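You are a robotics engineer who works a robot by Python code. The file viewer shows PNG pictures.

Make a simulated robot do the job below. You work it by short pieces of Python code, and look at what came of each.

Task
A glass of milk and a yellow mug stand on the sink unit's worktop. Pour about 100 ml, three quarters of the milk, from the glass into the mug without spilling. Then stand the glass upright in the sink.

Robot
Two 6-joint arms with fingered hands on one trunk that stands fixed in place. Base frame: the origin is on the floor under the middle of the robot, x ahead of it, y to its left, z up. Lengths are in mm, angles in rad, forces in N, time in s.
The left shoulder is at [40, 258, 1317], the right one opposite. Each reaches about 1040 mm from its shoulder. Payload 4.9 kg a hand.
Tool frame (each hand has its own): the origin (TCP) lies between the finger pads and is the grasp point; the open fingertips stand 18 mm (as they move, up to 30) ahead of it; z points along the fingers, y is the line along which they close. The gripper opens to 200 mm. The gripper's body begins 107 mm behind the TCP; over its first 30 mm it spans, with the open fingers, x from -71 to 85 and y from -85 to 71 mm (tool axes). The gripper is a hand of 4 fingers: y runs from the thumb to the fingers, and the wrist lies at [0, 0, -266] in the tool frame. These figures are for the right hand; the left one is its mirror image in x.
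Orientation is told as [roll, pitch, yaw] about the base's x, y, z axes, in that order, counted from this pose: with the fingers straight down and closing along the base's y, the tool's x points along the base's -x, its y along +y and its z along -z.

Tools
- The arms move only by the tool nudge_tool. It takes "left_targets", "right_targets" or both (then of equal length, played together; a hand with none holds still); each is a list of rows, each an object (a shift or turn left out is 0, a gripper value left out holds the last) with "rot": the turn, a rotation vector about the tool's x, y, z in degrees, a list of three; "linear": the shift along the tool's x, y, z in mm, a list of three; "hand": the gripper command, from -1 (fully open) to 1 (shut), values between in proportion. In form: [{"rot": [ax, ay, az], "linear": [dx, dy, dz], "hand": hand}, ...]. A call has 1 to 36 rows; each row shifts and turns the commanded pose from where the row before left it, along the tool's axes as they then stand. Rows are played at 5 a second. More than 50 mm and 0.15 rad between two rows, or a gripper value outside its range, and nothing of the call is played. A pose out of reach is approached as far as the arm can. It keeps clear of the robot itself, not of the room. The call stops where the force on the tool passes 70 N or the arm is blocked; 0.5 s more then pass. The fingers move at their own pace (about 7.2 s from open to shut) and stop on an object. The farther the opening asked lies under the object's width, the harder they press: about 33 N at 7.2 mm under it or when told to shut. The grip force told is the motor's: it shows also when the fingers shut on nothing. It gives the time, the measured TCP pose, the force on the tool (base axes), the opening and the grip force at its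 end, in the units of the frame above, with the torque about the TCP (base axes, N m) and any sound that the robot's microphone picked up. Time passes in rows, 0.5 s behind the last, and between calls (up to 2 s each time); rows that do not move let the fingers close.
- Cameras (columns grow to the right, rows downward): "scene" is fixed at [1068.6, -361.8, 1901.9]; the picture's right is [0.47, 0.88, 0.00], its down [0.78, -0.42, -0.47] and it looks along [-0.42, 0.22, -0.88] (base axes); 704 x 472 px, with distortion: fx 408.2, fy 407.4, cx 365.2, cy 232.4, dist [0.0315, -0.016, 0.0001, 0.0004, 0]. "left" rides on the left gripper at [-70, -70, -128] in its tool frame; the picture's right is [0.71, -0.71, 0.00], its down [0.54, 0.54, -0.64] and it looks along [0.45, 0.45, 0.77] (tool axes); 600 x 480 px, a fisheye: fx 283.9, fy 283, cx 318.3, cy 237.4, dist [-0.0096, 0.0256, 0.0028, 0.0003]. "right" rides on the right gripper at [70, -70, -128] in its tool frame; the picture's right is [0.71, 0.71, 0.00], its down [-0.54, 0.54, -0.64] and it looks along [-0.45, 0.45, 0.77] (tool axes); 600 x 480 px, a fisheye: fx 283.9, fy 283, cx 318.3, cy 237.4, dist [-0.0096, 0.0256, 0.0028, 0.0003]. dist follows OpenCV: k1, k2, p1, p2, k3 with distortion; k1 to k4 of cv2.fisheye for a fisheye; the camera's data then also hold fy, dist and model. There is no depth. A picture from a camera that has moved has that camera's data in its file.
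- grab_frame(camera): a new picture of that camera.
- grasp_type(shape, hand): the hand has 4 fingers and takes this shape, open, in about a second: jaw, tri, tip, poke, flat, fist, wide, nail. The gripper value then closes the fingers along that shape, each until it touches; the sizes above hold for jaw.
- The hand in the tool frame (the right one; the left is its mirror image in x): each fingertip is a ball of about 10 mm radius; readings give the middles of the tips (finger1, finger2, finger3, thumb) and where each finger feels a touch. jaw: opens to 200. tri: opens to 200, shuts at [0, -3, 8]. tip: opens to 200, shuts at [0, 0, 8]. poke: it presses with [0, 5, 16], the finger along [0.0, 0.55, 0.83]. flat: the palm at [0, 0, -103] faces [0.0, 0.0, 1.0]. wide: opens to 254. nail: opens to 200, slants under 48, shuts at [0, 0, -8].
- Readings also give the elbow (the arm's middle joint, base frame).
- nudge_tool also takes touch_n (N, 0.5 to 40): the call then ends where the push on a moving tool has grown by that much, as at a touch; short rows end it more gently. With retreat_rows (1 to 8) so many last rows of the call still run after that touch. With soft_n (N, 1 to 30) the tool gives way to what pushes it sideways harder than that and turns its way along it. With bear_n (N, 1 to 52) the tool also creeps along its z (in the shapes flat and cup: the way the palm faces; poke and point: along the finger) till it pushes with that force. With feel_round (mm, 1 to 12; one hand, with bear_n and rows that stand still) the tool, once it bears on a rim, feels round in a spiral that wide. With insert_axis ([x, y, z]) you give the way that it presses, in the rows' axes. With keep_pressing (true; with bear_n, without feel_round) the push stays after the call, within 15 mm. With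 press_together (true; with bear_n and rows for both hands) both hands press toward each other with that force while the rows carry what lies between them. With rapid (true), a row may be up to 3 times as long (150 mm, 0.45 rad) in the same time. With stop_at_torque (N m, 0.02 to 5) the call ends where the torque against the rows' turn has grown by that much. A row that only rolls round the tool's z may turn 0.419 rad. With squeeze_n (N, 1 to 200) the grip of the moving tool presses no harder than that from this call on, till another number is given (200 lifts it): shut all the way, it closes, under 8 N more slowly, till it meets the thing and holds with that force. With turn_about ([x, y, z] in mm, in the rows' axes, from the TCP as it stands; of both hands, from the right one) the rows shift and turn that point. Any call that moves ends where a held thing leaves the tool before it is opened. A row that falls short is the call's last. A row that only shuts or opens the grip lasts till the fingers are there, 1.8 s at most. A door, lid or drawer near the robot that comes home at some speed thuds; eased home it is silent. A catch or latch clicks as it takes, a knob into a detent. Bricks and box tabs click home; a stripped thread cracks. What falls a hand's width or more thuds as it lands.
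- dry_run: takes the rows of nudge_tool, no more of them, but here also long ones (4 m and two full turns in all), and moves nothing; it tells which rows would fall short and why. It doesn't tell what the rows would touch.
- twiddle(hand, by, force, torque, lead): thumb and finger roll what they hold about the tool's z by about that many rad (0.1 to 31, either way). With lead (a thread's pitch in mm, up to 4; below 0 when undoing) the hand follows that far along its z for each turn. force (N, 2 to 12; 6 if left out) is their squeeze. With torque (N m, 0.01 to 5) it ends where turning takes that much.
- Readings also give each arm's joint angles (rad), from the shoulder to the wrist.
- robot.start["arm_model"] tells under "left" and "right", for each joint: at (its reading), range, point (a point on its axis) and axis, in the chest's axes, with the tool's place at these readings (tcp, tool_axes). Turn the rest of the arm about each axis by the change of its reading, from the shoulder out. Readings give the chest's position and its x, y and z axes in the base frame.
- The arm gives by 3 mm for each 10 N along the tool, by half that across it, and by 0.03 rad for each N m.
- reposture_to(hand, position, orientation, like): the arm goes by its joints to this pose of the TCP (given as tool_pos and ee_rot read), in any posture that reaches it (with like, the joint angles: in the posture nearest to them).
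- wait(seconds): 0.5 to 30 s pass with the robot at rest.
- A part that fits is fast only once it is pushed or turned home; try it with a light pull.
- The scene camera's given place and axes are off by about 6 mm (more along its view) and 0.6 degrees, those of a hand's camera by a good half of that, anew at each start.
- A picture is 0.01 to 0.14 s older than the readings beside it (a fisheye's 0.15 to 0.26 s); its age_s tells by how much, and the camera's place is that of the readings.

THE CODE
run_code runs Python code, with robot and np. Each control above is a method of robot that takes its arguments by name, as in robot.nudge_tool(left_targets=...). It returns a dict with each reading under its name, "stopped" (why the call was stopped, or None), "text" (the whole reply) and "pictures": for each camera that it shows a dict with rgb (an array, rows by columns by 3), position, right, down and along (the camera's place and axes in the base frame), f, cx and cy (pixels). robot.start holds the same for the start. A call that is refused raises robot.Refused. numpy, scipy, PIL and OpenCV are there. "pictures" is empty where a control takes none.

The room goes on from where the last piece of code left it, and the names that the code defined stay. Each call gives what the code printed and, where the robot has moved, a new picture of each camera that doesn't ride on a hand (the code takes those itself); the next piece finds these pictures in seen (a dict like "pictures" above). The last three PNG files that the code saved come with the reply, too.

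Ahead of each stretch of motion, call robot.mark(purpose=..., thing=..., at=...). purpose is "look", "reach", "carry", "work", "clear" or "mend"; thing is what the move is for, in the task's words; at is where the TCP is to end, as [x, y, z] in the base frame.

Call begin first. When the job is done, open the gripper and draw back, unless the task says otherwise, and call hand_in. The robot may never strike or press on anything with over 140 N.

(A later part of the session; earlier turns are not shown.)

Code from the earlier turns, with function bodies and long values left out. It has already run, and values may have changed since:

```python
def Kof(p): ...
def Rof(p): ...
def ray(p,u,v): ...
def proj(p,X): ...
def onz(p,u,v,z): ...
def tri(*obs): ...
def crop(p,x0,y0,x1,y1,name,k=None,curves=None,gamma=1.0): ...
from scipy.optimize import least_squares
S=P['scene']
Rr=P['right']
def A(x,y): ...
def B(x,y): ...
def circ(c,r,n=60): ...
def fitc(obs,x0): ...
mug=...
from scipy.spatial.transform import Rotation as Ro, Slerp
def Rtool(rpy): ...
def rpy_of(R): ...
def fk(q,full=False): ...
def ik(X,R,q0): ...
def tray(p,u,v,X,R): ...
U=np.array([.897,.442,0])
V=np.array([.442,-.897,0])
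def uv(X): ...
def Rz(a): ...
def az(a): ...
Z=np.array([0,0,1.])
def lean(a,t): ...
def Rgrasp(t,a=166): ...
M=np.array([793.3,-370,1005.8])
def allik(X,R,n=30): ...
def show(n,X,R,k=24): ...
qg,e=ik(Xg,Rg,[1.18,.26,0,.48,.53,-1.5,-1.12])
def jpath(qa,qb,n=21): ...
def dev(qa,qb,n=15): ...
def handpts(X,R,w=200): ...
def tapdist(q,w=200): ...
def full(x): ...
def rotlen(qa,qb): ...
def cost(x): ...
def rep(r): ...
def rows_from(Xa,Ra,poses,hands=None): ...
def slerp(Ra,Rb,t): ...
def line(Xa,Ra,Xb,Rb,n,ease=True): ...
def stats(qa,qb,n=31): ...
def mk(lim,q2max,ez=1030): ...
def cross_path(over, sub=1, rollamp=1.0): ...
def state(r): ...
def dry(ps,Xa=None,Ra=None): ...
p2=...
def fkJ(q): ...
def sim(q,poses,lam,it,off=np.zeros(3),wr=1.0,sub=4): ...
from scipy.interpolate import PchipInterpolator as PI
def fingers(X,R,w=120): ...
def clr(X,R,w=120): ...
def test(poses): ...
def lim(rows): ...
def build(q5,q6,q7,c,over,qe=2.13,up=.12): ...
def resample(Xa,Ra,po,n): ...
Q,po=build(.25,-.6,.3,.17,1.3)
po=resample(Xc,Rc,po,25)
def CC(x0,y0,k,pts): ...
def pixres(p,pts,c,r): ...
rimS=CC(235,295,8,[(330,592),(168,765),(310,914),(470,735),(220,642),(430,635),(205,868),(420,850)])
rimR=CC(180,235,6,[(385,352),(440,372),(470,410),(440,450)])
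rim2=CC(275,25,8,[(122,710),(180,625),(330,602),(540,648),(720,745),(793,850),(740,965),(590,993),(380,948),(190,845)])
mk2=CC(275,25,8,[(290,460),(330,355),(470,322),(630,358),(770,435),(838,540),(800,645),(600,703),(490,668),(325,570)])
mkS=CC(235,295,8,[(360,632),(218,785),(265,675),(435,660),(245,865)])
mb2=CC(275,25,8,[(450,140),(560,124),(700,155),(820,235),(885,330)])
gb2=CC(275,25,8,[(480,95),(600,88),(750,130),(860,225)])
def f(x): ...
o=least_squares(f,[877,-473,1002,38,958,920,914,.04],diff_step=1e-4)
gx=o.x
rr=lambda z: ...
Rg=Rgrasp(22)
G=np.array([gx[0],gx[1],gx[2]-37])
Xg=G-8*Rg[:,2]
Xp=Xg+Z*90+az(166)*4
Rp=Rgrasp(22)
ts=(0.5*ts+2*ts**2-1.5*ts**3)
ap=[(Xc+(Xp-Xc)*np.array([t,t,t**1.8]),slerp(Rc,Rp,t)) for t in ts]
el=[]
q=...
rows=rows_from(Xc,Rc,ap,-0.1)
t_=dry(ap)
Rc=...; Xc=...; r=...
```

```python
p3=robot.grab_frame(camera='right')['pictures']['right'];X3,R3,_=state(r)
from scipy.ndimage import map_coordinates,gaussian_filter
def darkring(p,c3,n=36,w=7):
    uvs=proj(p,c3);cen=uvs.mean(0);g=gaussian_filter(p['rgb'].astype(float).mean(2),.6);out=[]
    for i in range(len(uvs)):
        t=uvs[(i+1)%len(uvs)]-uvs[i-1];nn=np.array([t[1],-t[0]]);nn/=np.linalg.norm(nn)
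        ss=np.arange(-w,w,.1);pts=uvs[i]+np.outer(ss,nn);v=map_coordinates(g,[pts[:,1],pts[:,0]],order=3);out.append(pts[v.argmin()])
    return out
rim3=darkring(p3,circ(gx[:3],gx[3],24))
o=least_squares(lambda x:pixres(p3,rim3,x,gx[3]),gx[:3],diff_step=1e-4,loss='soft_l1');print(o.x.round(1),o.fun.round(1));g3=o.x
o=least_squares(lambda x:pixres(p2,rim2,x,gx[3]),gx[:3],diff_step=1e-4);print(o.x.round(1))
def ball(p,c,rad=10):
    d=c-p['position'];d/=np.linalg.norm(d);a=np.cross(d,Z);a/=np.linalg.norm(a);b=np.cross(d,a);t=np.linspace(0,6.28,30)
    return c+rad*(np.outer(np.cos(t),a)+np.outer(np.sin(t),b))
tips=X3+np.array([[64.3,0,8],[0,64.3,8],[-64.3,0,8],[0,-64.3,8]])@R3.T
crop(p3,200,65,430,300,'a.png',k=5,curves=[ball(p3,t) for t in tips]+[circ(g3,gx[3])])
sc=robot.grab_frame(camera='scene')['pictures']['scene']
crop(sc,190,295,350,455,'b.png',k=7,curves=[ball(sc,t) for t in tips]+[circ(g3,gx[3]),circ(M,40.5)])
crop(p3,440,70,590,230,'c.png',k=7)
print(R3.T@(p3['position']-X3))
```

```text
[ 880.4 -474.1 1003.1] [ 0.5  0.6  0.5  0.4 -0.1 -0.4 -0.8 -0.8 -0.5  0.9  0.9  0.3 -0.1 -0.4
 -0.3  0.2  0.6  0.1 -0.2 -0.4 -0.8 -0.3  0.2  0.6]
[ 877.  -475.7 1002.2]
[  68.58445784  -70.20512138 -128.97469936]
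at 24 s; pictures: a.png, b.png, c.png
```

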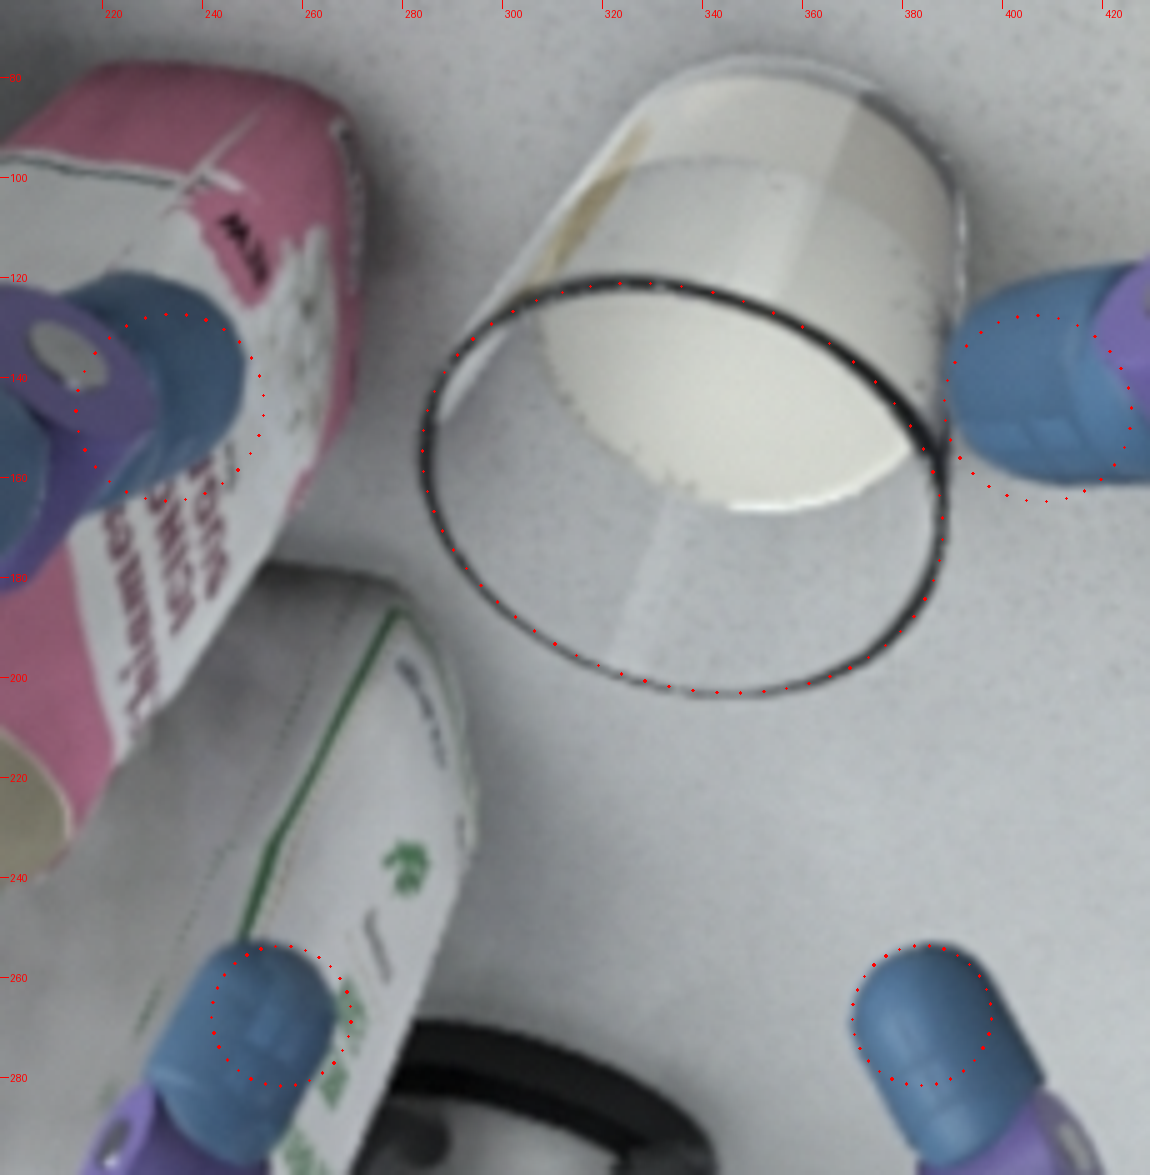

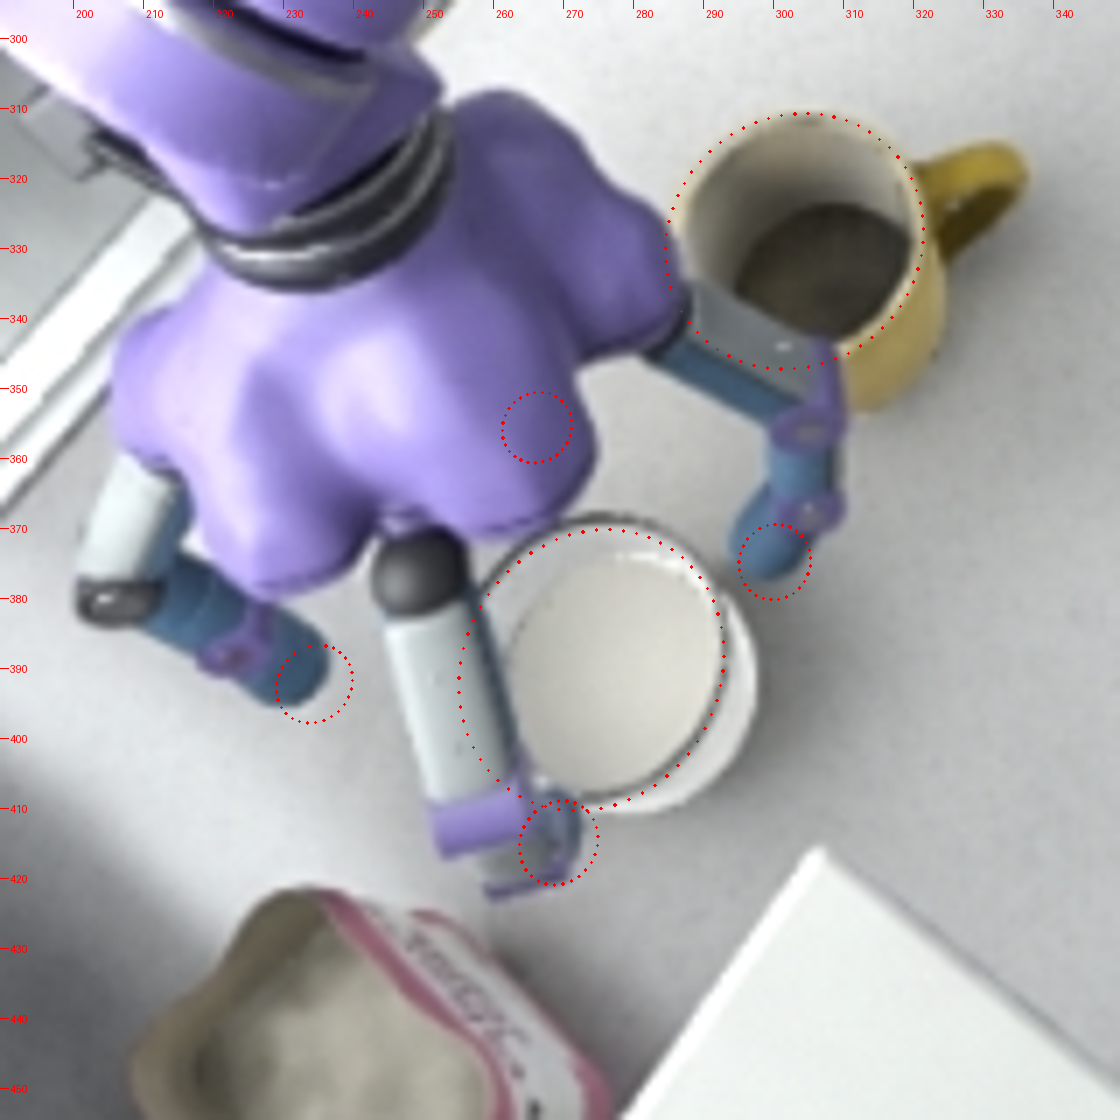

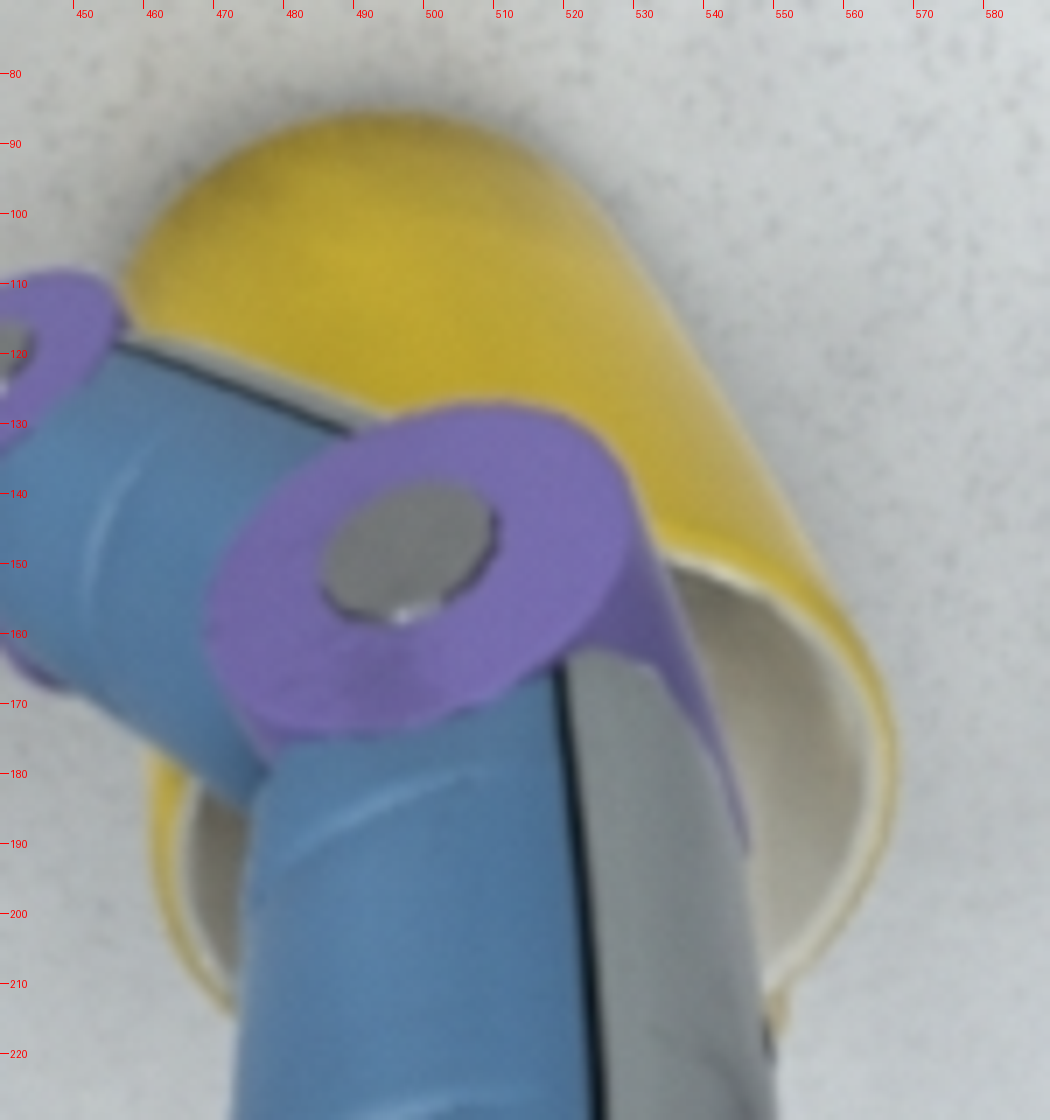

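```python
G=np.array([881.5,-472.5,965.]);Rg=Rgrasp(22.5);Xg=G-8*Rg[:,2]
po=line(Xc,Rc,Xg,Rg,8);t_=dry(po);print(t_,ik(Xg,Rg,qg))
if 'every' in t_:
    robot.mark(purpose='reach',thing='glass of milk',at=Xg.round().tolist())
    r=robot.nudge_tool(right_targets=rows_from(Xc,Rc,po,[-.1]*5+[0,0.02,0.04]));rep(r);Xc,Rc=po[-1]
    p4=robot.grab_frame(camera='right')['pictures']['right'];crop(p4,0,0,600,480,'a.png',k=2,curves=[circ([881.5,-472.5,1003],gx[3])])
```

```text
every row is in reach (array([ 1.24910136,  0.25207991,  0.        ,  0.35778633,  0.4930351 ,
       -1.45027347, -1.14467313]), np.float64(1.856964187261088e-12))
{'stopped': None, 'time': 26.0, 'right_tool_pos': [878.9, -472.4, 972.6], 'right_ee_rot': [-0.004, -0.39, -0.243], 'right_wrist_force': [0.8, 0.0, 1.3], 'right_ft_torque': [0.0, 0.0, -0.01], 'right_gripper_width': 93.6, 'right_finger_force': 0.0, 'right_shape': 'jaw', 'right_fingertips': [[57.2, 0.2, 7.4], [0.2, 58.0, 7.7], [-57.0, -0.1, 8.9], [0.3, -56.8, 9.4]], 'right_joint angles': [1.265, 0.251, 0.0, 0.326, 0.482, -1.435, -1.154], 'right_elbow': [395.6, -352.5, 1240.4], "right joints allow a turn about the tool's z of": [4.014, -1.745]}
["right joints allow a turn about the tool's z of: [4.014, -1.745]", 'stops so far: 1']
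at 26 s; pictures: scene, a.png
```

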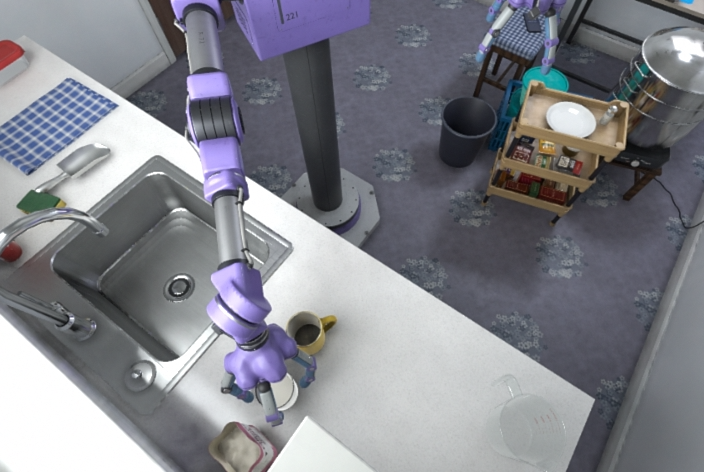

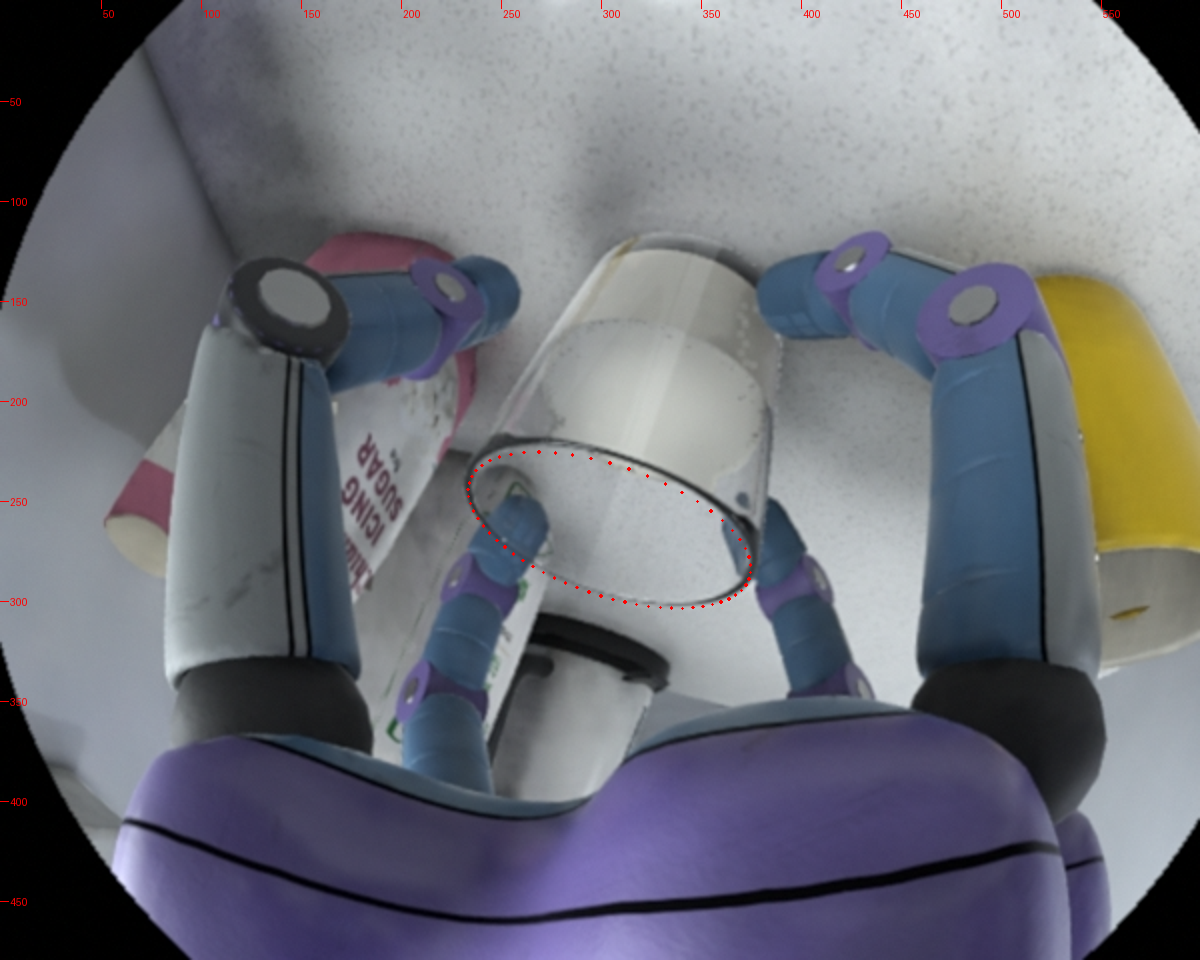

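```python
p4=robot.grab_frame(camera='right')['pictures']['right']
rim4=darkring(p4,circ([880.5,-473,1002],gx[3],24),w=7)
o=least_squares(lambda x:pixres(p4,rim4,x,gx[3]),gx[:3],diff_step=1e-4,loss='cauchy');print(o.x.round(1),o.fun.round(1));g4=o.x
if np.linalg.norm(g4[:2]+[0,1.2]-G[:2])<3.5:
    robot.mark(purpose='reach',thing='glass of milk',at=Xg.round().tolist())
    r=robot.nudge_tool(right_targets=[{'hand':1}],squeeze_n=15);rep(r)
p5=robot.grab_frame(camera='right')['pictures']['right']
crop(p4,200,95,430,330,'a.png',k=4,curves=[circ(g4,gx[3])]);crop(p5,200,95,430,330,'b.png',k=4,curves=[circ(g4,gx[3])])
```

```text
[ 878.4 -473.9 1002.7] [ 0.8  1.2  0.6  0.9  0.6 -0.1 -0.6 -1.  -1.   0.1  3.5  0.6  0.2 -0.5
 -0.7  1.2  2.5  0.2 -0.4 -0.7 -0.3  0.1  1.2 -5.1]
{'stopped': None, 'time': 27.8, 'right_tool_pos': [878.5, -472.3, 972.1], 'right_ee_rot': [-0.005, -0.386, -0.242], 'right_wrist_force': [0.7, 0.6, 0.3], 'right_mean force': [0.24, 0.3, -0.11], 'right_ft_torque': [0.01, 0.09, -0.02], 'right_gripper_width': 70.6, 'right_finger_force': 15.6, 'right_shape': 'jaw', 'right_fingertips': [[45.6, 0.6, 8.6], [-0.3, 46.9, 7.8], [-48.6, 0.3, 8.4], [-0.2, -41.4, 8.0]], 'right_touch': [[39.2, -0.3, 9.8], [0.9, 39.9, 6.6], [-43.2, 0.3, 4.6], [-2.2, -35.5, 8.5]], 'right_joint angles': [1.269, 0.251, 0.0, 0.321, 0.482, -1.435, -1.154], 'right_elbow': [394.5, -351.0, 1239.7], "right joints allow a turn about the tool's z of": [4.014, -1.745]}
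["right joints allow a turn about the tool's z of: [4.014, -1.745]", 'stops so far: 1']
at 28 s; pictures: scene, a.png, b.png
```

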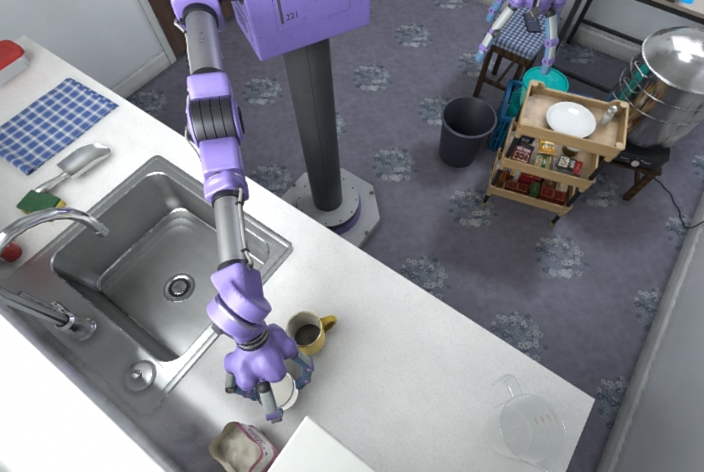

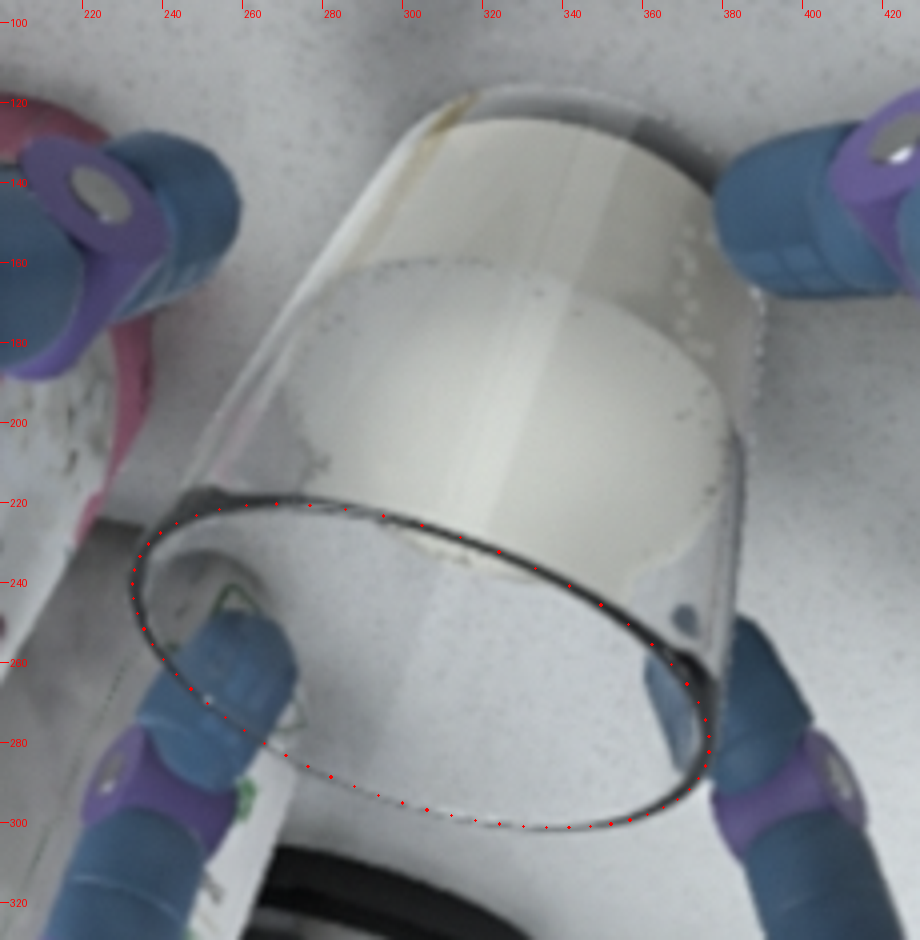

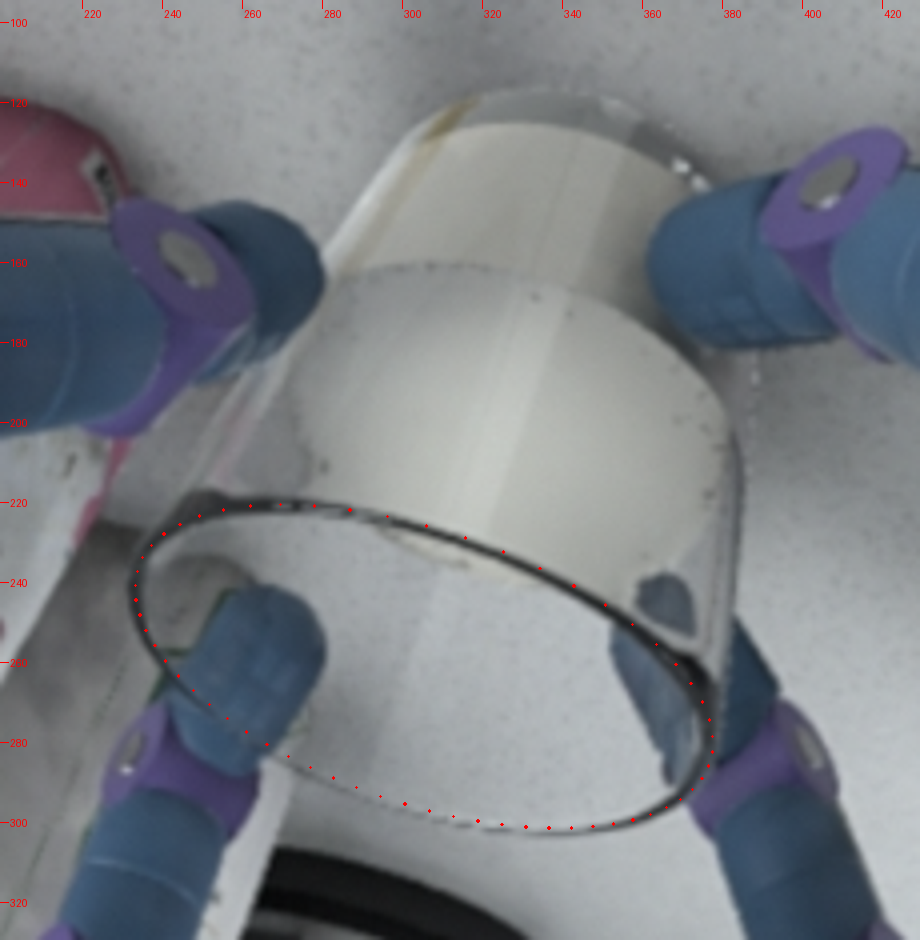

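```python
GR=np.array([881,-471.,1003.])   # rim centre as grasped
def vol(th,Rt=37.7,tp=.065,H=81.3,head=0):
    h=(np.arange(400)+.5)/400*H;rad=Rt-tp*h;t=np.radians(th)
    x0=np.clip((Rt-(h*np.cos(t)+head)/np.sin(t))/rad,-1,1)
    return (rad**2*(np.arccos(x0)-x0*np.sqrt(1-x0**2))).sum()*H/400/1000
print([(t,round(vol(t)),round(vol(t,35,0))) for t in range(44,80,2)])
PA=36;D=90
lip0=GR+39.7*az(PA);M=np.array([797.5,-369,1007.])
def pose(L,th,yaw):
    Q=lean(PA+yaw,th)@Rz(yaw);return L+Q@(Xg-lip0),Q@Rg
GL=np.vstack([circ(GR-Z*h,39.7-.065*h,36) for h in np.linspace(0,87,19)]);GLt=(GL-Xg)@Rg
def mugclr(X,R):
    def dd(F):
        rho=np.linalg.norm(F[:,:2]-M[:2],axis=1);return np.hypot(np.maximum(0,np.abs(rho-39)-2.5),np.maximum(0,F[:,2]-M[2])).min()
    F=fingers(X,R,76)
    db=np.linalg.norm(np.c_[np.maximum(0,550-F@U),np.maximum(0,890-F@V),np.maximum(0,F[:,2]-1070)],axis=1).min()-12
    return round(dd(X+GLt@R.T)),round(dd(F)-12),round(db)
Lpre=M-32*az(D)+Z*42
T=[0,3,7,12,17,21]
Wp=np.array([np.r_[lip0,0,0],np.r_[lip0+[-1,0,30],0,0],np.r_[lip0+[-12,2,95],0,3],[855,-425,1108,6,28],[808,-408,1070,26,50],np.r_[Lpre,38,D-PA]])
from scipy.interpolate import CubicHermiteSpline as CH_
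def spl(T,Wp):
    dv=PI(T,Wp).derivative()(T);dv[0]=0;dv[-1]=0;return CH_(T,Wp,dv)(np.arange(1,T[-1]+1))
car=[pose(w[:3],w[3],w[4]) for w in spl(T,Wp)]
q=np.array(r['right_joint angles'])
for X,R in car:
    q,e=ik(X,R,q);print(X.round(),q.round(2),round(e),mugclr(X,R))
print(lim(rows_from(Xc,Rc,car)),dry(car))
```

```text
[(44, 166, 183), (46, 156, 173), (48, 146, 163), (50, 135, 152), (52, 124, 141), (54, 113, 130), (56, 102, 119), (58, 92, 108), (60, 82, 98), (62, 72, 88), (64, 63, 79), (66, 55, 69), (68, 47, 61), (70, 39, 53), (72, 32, 45), (74, 26, 38), (76, 20, 31), (78, 14, 25)]
[ 878. -472.  977.] [ 1.25  0.25  0.    0.38  0.5  -1.47 -1.14] 0 (51, 27, 23)
[ 878. -472.  989.] [ 1.24  0.25  0.    0.42  0.52 -1.51 -1.12] 0 (51, 27, 23)
[ 878. -472. 1002.] [ 1.24  0.26  0.    0.45  0.54 -1.56 -1.1 ] 0 (52, 27, 23)
[ 876. -472. 1019.] [ 1.24  0.26  0.    0.49  0.56 -1.61 -1.08] 0 (52, 30, 24)
[ 874. -472. 1039.] [ 1.24  0.26  0.    0.54  0.59 -1.67 -1.07] 0 (52, 38, 25)
[ 871. -472. 1057.] [ 1.24  0.27  0.    0.58  0.63 -1.74 -1.06] 0 (51, 47, 27)
[ 868. -472. 1067.] [ 1.23  0.27  0.    0.62  0.66 -1.78 -1.06] 0 (50, 54, 28)
[ 863. -471. 1071.] [ 1.22  0.28  0.    0.66  0.7  -1.82 -1.09] 0 (47, 57, 31)
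[ 856. -470. 1074.] [ 1.2   0.29  0.    0.7   0.75 -1.87 -1.15] 0 (43, 60, 33)
[ 849. -468. 1078.] [ 1.19  0.3   0.    0.73  0.81 -1.92 -1.23] 0 (40, 57, 35)
[ 841. -467. 1080.] [ 1.18  0.31  0.    0.76  0.85 -1.97 -1.31] 0 (37, 55, 39)
[ 834. -465. 1082.] [ 1.17  0.31  0.    0.78  0.88 -2.02 -1.38] 0 (35, 53, 42)
[ 827. -464. 1081.] [ 1.16  0.31  0.    0.81  0.89 -2.06 -1.44] 0 (33, 50, 46)
[ 820. -463. 1077.] [ 1.13  0.3   0.    0.85  0.87 -2.1  -1.52] 0 (32, 43, 49)
[ 813. -462. 1071.] [ 1.1   0.28  0.    0.91  0.84 -2.13 -1.59] 0 (32, 35, 52)
[ 807. -461. 1065.] [ 1.06  0.26  0.    0.97  0.78 -2.15 -1.66] 0 (31, 28, 56)
[ 804. -459. 1061.] [ 1.02  0.24  0.    1.02  0.72 -2.15 -1.71] 0 (29, 24, 60)
[ 801. -457. 1058.] [ 1.    0.22  0.    1.06  0.65 -2.15 -1.75] 0 (27, 20, 64)
[ 799. -455. 1054.] [ 0.97  0.2   0.    1.09  0.57 -2.13 -1.8 ] 0 (24, 18, 68)
[ 797. -454. 1052.] [ 0.94  0.18  0.    1.12  0.5  -2.12 -1.83] 0 (22, 16, 72)
[ 797. -453. 1051.] [ 0.94  0.17  0.    1.13  0.47 -2.11 -1.84] 0 (21, 15, 74)
(np.float64(20.548129260449763), np.float64(0.11933619634605164)) every row is in reach
at 28 s; pictures: scene
```

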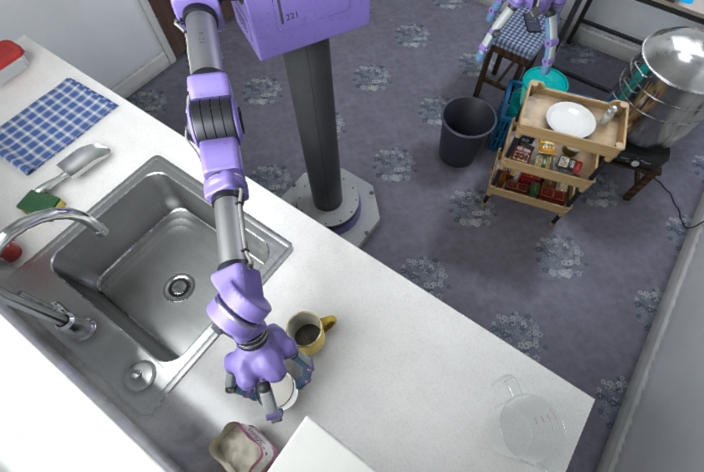

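```python
X5,R5,_=state(r)
for n,(u,v),yy in [('dip',CC(200,95,4,[(830,182)])[0],-11)]:
    o,d=tray(p5,u,v,X5,R5);print(n,(o+d*(yy-o[1])/d[1]).round(1))
for PA in (26,31,36):
    lip0=GR+39.7*az(PA)
    for off,h in ((20,35),(20,28),(15,28),(20,20),(15,20)):
        print(PA,off,h,[mugclr(*pose(M-off*az(D)+Z*h,th,D-PA))[:2] for th in (45,50,58,66,74)])
```

```text
dip [ 66.8 -11.   -7. ]
26 20 35 [(12, 14), (16, 16), (21, 19), (26, 22), (30, 23)]
26 20 28 [(7, 8), (10, 9), (15, 12), (19, 15), (23, 16)]
26 15 28 [(4, 7), (7, 8), (12, 11), (17, 14), (22, 16)]
26 20 20 [(1, 0), (4, 2), (8, 5), (12, 7), (15, 8)]
26 15 20 [(0, -1), (1, 1), (5, 3), (10, 6), (14, 8)]
31 20 35 [(12, 11), (16, 14), (21, 17), (25, 21), (30, 23)]
31 20 28 [(7, 7), (10, 10), (15, 13), (19, 16), (23, 18)]
31 15 28 [(4, 4), (7, 6), (12, 10), (17, 13), (22, 16)]
31 20 20 [(1, 4), (3, 6), (7, 8), (11, 10), (15, 11)]
31 15 20 [(0, 2), (1, 3), (5, 6), (10, 9), (14, 11)]
36 20 35 [(12, 7), (16, 9), (21, 13), (26, 15), (30, 18)]
36 20 28 [(7, 3), (10, 5), (15, 8), (19, 11), (23, 13)]
36 15 28 [(4, 0), (7, 2), (12, 5), (17, 8), (22, 11)]
36 20 20 [(1, 1), (4, 3), (8, 5), (12, 7), (15, 9)]
36 15 20 [(0, -2), (1, -1), (5, 1), (10, 4), (14, 6)]
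at 28 s; pictures: none, as the robot has not moved
```

```python
PA=31;lip0=GR+39.7*az(PA)
Lpre=M-32*az(D)+Z*46
Wp=np.array([np.r_[lip0,0,0],np.r_[lip0+[-1,0,30],0,0],np.r_[lip0+[-12,2,95],0,3],[857,-427,1108,6,30],[809,-408,1074,24,54],np.r_[Lpre,35,D-PA]])
car=[pose(w[:3],w[3],w[4]) for w in spl(T,Wp)]
rows=rows_from(Xc,Rc,car);t_=dry(car);print(np.min([mugclr(*p) for p in car],axis=0),lim(rows),t_)
def glass_curves(X,R,hs=(0,81.3)):
    return [X+((circ(g4-Z*h,38.7-.065*h)-Xg)@Rg)@R.T for h in hs]
if 'every' in t_:
    robot.mark(purpose='carry',thing='glass of milk, to the yellow mug',at=car[-1][0].round().tolist())
    r=robot.nudge_tool(right_targets=rows);rep(r);Xc,Rc=car[-1];print(Xc,rpy_of(Rc))
    p6=robot.grab_frame(camera='right')['pictures']['right']
    crop(p6,170,95,470,395,'a.png',k=4,curves=glass_curves(*state(r)[:2])+[circ(M,41)])
```

```text
[21 20 23] (np.float64(20.55170239021385), np.float64(0.12022692344544177)) every row is in reach
{'stopped': None, 'time': 32.3, 'right_tool_pos': [797.6, -453.6, 1051.6], 'right_ee_rot': [-0.419, 0.057, 0.853], 'right_wrist_force': [1.3, 0.3, -4.2], 'right_ft_torque': [0.02, 0.0, 0.03], 'right_gripper_width': 70.7, 'right_finger_force': 15.1, 'right_shape': 'jaw', 'right_fingertips': [[45.6, 1.6, 7.9], [-0.3, 46.9, 7.8], [-48.6, 0.3, 8.4], [-0.2, -41.4, 8.0]], 'right_touch': [[39.4, 1.1, 9.8], [1.0, 40.5, 7.0], [-42.5, 0.4, 5.3], [-0.9, -34.6, 7.9]], 'right_joint angles': [0.969, 0.195, 0.0, 1.086, 0.585, -2.15, -1.885], 'right_elbow': [361.4, -328.7, 1137.9], "right joints allow a turn about the tool's z of": [4.887, -1.047]}
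["right joints allow a turn about the tool's z of: [4.887, -1.047]", 'stops so far: 1']
[ 796.87848559 -453.13197063 1052.1365537 ] [-0.41844733  0.06126927  0.85726254]
at 33 s; pictures: scene, a.png
```

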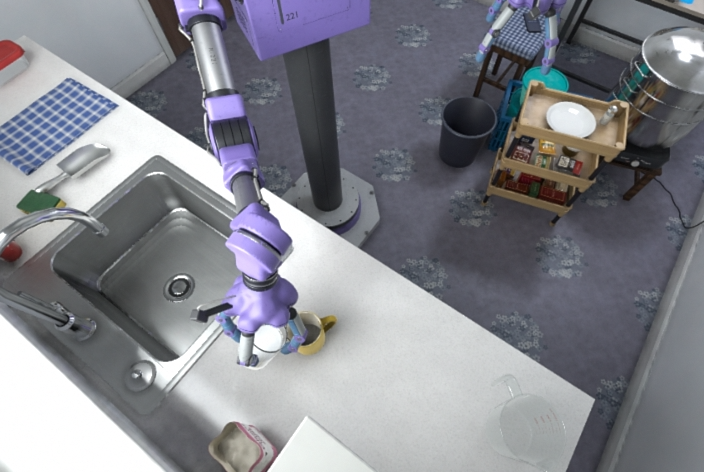

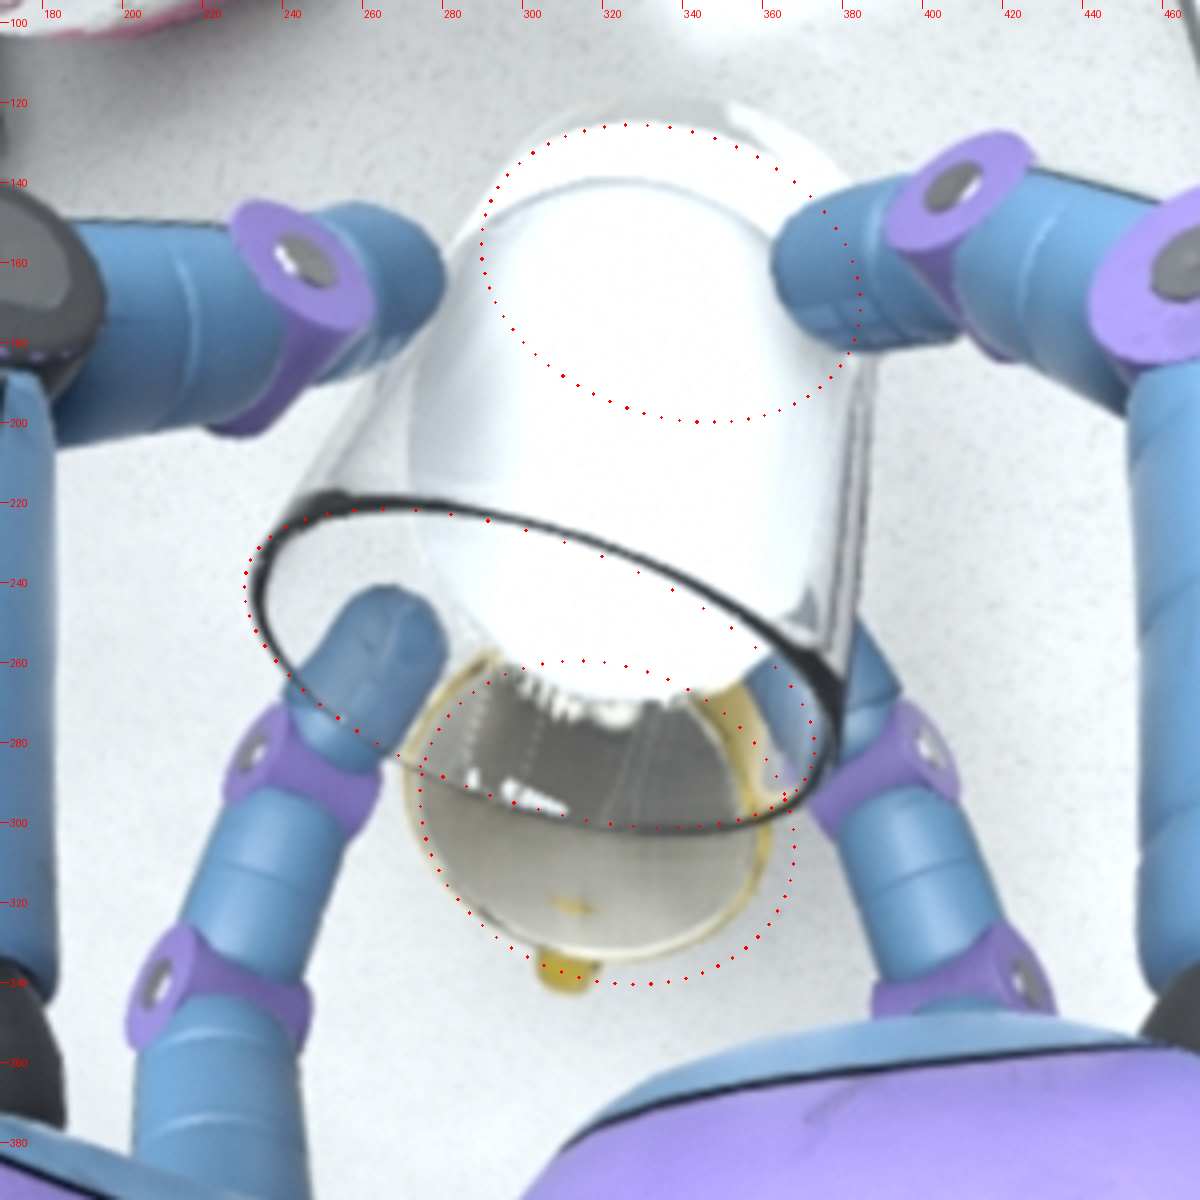

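```python
m6=CC(170,95,4,[(405,780),(420,850),(470,915),(540,950),(620,962),(700,942),(750,898),(772,835)])
m3=CC(440,70,7,[(147,850),(165,935),(230,1015),(897,760),(880,870),(810,975),(860,640)])
m2=CC(420,45,7,[(80,800),(110,865),(200,930),(330,975),(410,985)])
mS=CC(235,295,8,[(555,128),(405,275),(545,418),(703,265),(450,175),(660,170),(450,380),(660,365)])
for obs in ([(p6,m6),(p3,m3),(p2,m2)],[(p6,m6),(p3,m3),(p2,m2),(S,mS)],[(p6,m6),(S,mS)]):
    o=least_squares(lambda x:np.concatenate([pixres(p,m,x[:3],x[3]) for p,m in obs]),[797,-369,1007,41],diff_step=1e-4);print(o.x.round(1),o.fun.round(1))
print(least_squares(lambda x:pixres(p6,m6,x[:3],40.5),[797,-369,1007],diff_step=1e-4).x)
X6,R6,_=state(r);sc=seen['scene']
crop(sc,175,255,345,385,'b.png',k=7,curves=[ball(sc,X6+R6@np.array(t)) for t in r['right_fingertips']]+[np.array([X6+R6@np.array([k,-k,-128]) for k in (70,80,90,100,110)]),np.array([X6+R6@np.array([k,-k,-160]) for k in (70,80,90,100,110)])])
```

```text
[ 802.  -366.1 1000.4   41.2] [ 1.6  1.2  0.6 -1.4 -2.5 -2.8 -2.2 -0.8 -0.4 -0.6 -1.1  1.5  2.   2.
  1.7  0.1  0.4  0.3 -0.1 -0.6]
[ 800.5 -368.9 1003.5   40.3] [ 2.8  2.3  1.6 -0.6 -2.1 -2.9 -2.8 -1.7  0.2  0.1 -0.6  1.   1.5  1.7
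  1.3 -0.3 -0.7 -0.9 -1.2 -1.8  3.2  1.9 -3.4 -0.7  3.4  1.2 -1.5 -3.1]
[ 800.9 -371.9 1008.8   39. ] [ 1.6  1.2  0.7 -1.1 -2.  -2.  -1.1  0.4  3.8  1.  -3.1  1.3  3.   2.7
 -2.3 -1.5]
[ 802.75177986 -372.56691678 1006.09106425]
at 33 s; pictures: b.png
```

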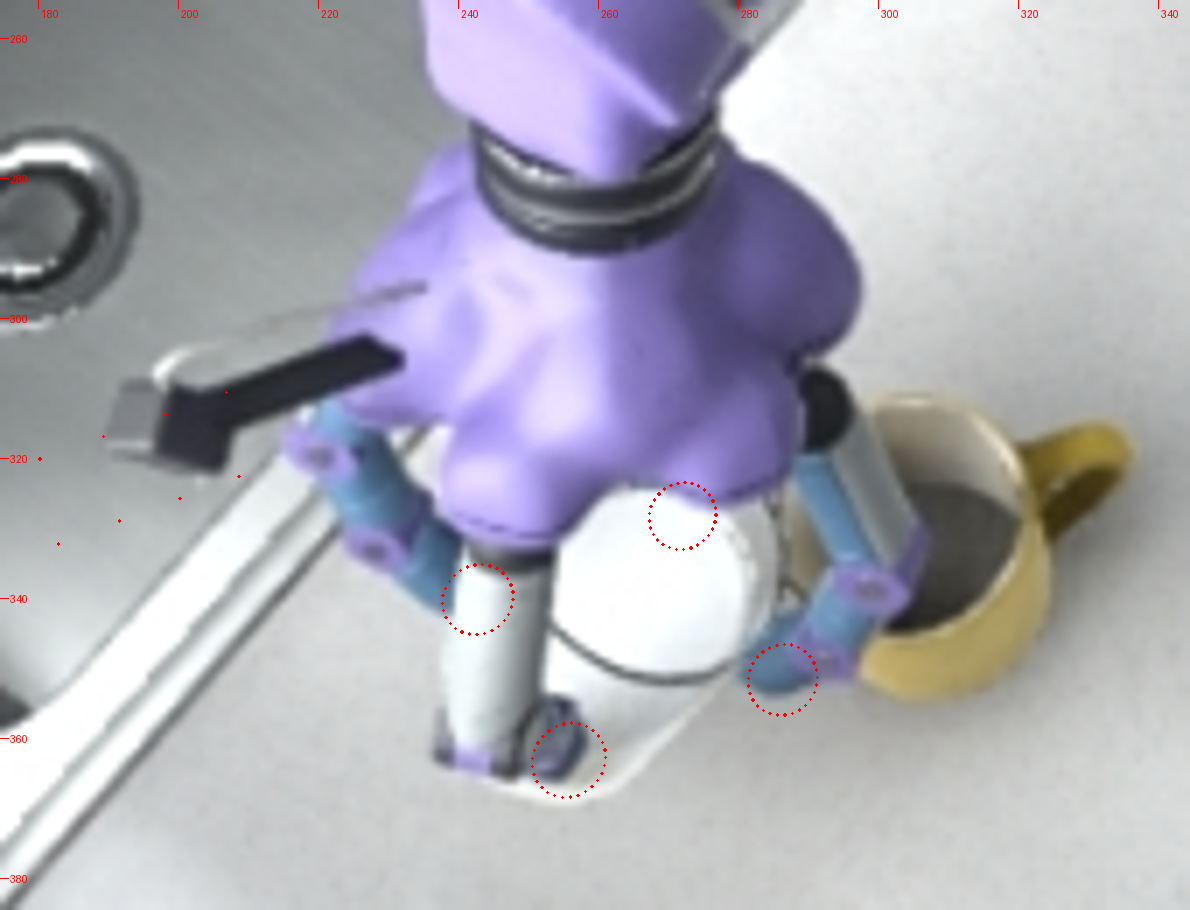

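```python
M=np.array([801,-370,1005.])
def lipat(th): return M-az(D)*np.interp(th,[48,72],[19,17])+Z*np.interp(th,[48,58,72,80],[32,27,22,21])
T2=[0,5,10,16,22,27]
Wp2=np.array([np.r_[Lpre,35]]+[np.r_[lipat(t),t] for t in (48,54,60.5,67.5,71)])
pr=[pose(w[:3],w[3],D-PA) for w in spl(T2,Wp2)]
rows=rows_from(Xc,Rc,pr);t_=dry(pr);print(np.min([mugclr(*p) for p in pr],axis=0),lim(rows),t_)
if 'every' in t_:
    robot.mark(purpose='work',thing='pour milk from the glass into the yellow mug',at=pr[-1][0].round().tolist())
    r=robot.nudge_tool(right_targets=rows);rep(r);Xc,Rc=pr[-1];print(Xc,rpy_of(Rc))
    p7=robot.grab_frame(camera='right')['pictures']['right']
    crop(p7,200,95,440,335,'a.png',k=4,gamma=2.5)
```

```text
[11 10 72] (np.float64(4.127160568160208), np.float64(0.06028183517519802)) every row is in reach
{'stopped': None, 'time': 38.5, 'right_tool_pos': [801.1, -429.4, 1059.2], 'right_ee_rot': [-0.875, 0.514, 0.722], 'right_wrist_force': [-0.5, 0.0, -2.4], 'right_ft_torque': [0.06, 0.02, 0.04], 'right_gripper_width': 70.8, 'right_finger_force': 14.6, 'right_shape': 'jaw', 'right_fingertips': [[45.5, 0.2, 8.5], [0.6, 48.0, 7.7], [-49.2, 1.3, 7.9], [-0.2, -41.4, 8.0]], 'right_touch': [[38.8, 0.8, 10.5], [1.3, 41.1, 6.9], [-43.1, 0.7, 5.9], [-1.0, -34.3, 8.3]], 'right_joint angles': [0.866, -0.061, 0.0, 1.054, -0.368, -1.857, -2.073], 'right_elbow': [344.8, -232.9, 1099.7], "right joints allow a turn about the tool's z of": [5.061, -0.873]}
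["right joints allow a turn about the tool's z of: [5.061, -0.873]", 'stops so far: 1']
[ 800.37848559 -429.76650453 1057.30100363] [-0.87650922  0.51564977  0.72133923]
at 39 s; pictures: scene, a.png
```

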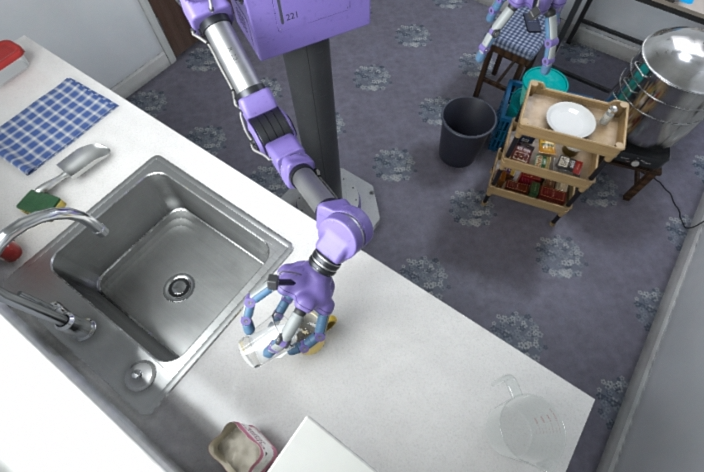

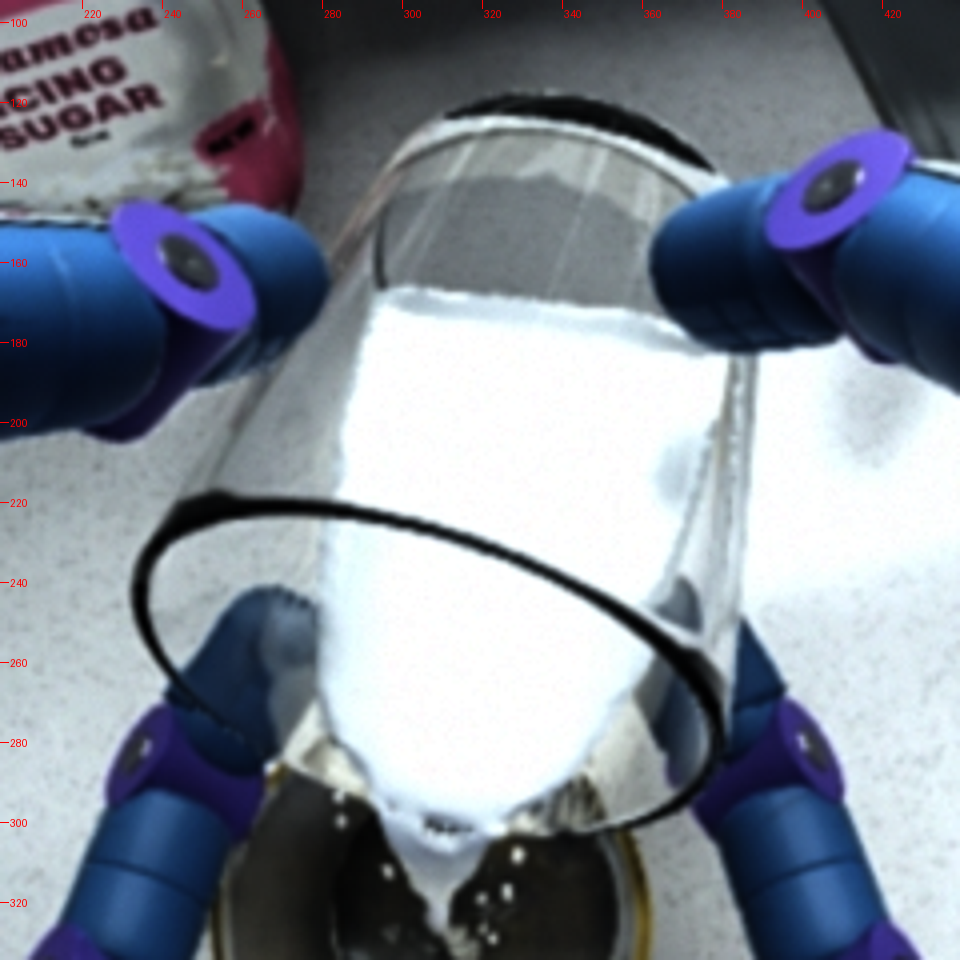

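```python
# glass geometry fixed in the hand camera's frame, from the picture at the grasp
rim5=darkring(p5,circ(g4,gx[3],24),w=3)
g5=least_squares(lambda x:pixres(p5,rim5,x,gx[3]),g4,diff_step=1e-4,loss='cauchy').x
def gpose(p):
    Q=Rof(p)@np.linalg.inv(Rof(p5));return p['position']+Q@(g5-p5['position']),Q
def surf(p,head,Rt=37.7,tp=.065,H=81.3):
    c,Q=gpose(p);ang=np.linspace(0,2*np.pi,200);e=np.c_[np.cos(ang),np.sin(ang),0*ang]
    top=c+(Rt*e)@Q.T;bot=c+((Rt-tp*H)*e-Z*H)@Q.T;zl=top[:,2].min()+head
    t=(zl-bot[:,2])/(top[:,2]-bot[:,2]);m=(t>=0)&(t<=1);pts=(bot+(top-bot)*t[:,None])[m]
    k=np.where(np.diff(np.sign(t))!=0)[0]
    if len(k)==2:
        en=[bot[i]+(bot[i+1]-bot[i])*t[i]/(t[i]-t[i+1]) for i in k];pts=np.vstack([pts,np.linspace(*en,15)])
    return [pts,top[::5],bot[::5]],np.degrees(np.arccos(Q[2,2]))
p8=robot.grab_frame(camera='right')['pictures']['right']
cv,th=surf(p8,0);print(th,[(h,round(vol(th,head=-h),1)) for h in (0,1,2,3)])
crop(p8,215,105,415,385,'a.png',k=4,gamma=2,curves=cv)
crop(p8,215,105,415,385,'b.png',k=4,gamma=1)
```

```text
70.56166830487865 [(0, np.float64(37.3)), (1, np.float64(33.3)), (2, np.float64(29.6)), (3, np.float64(26.1))]
at 41 s; pictures: a.png, b.png
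```

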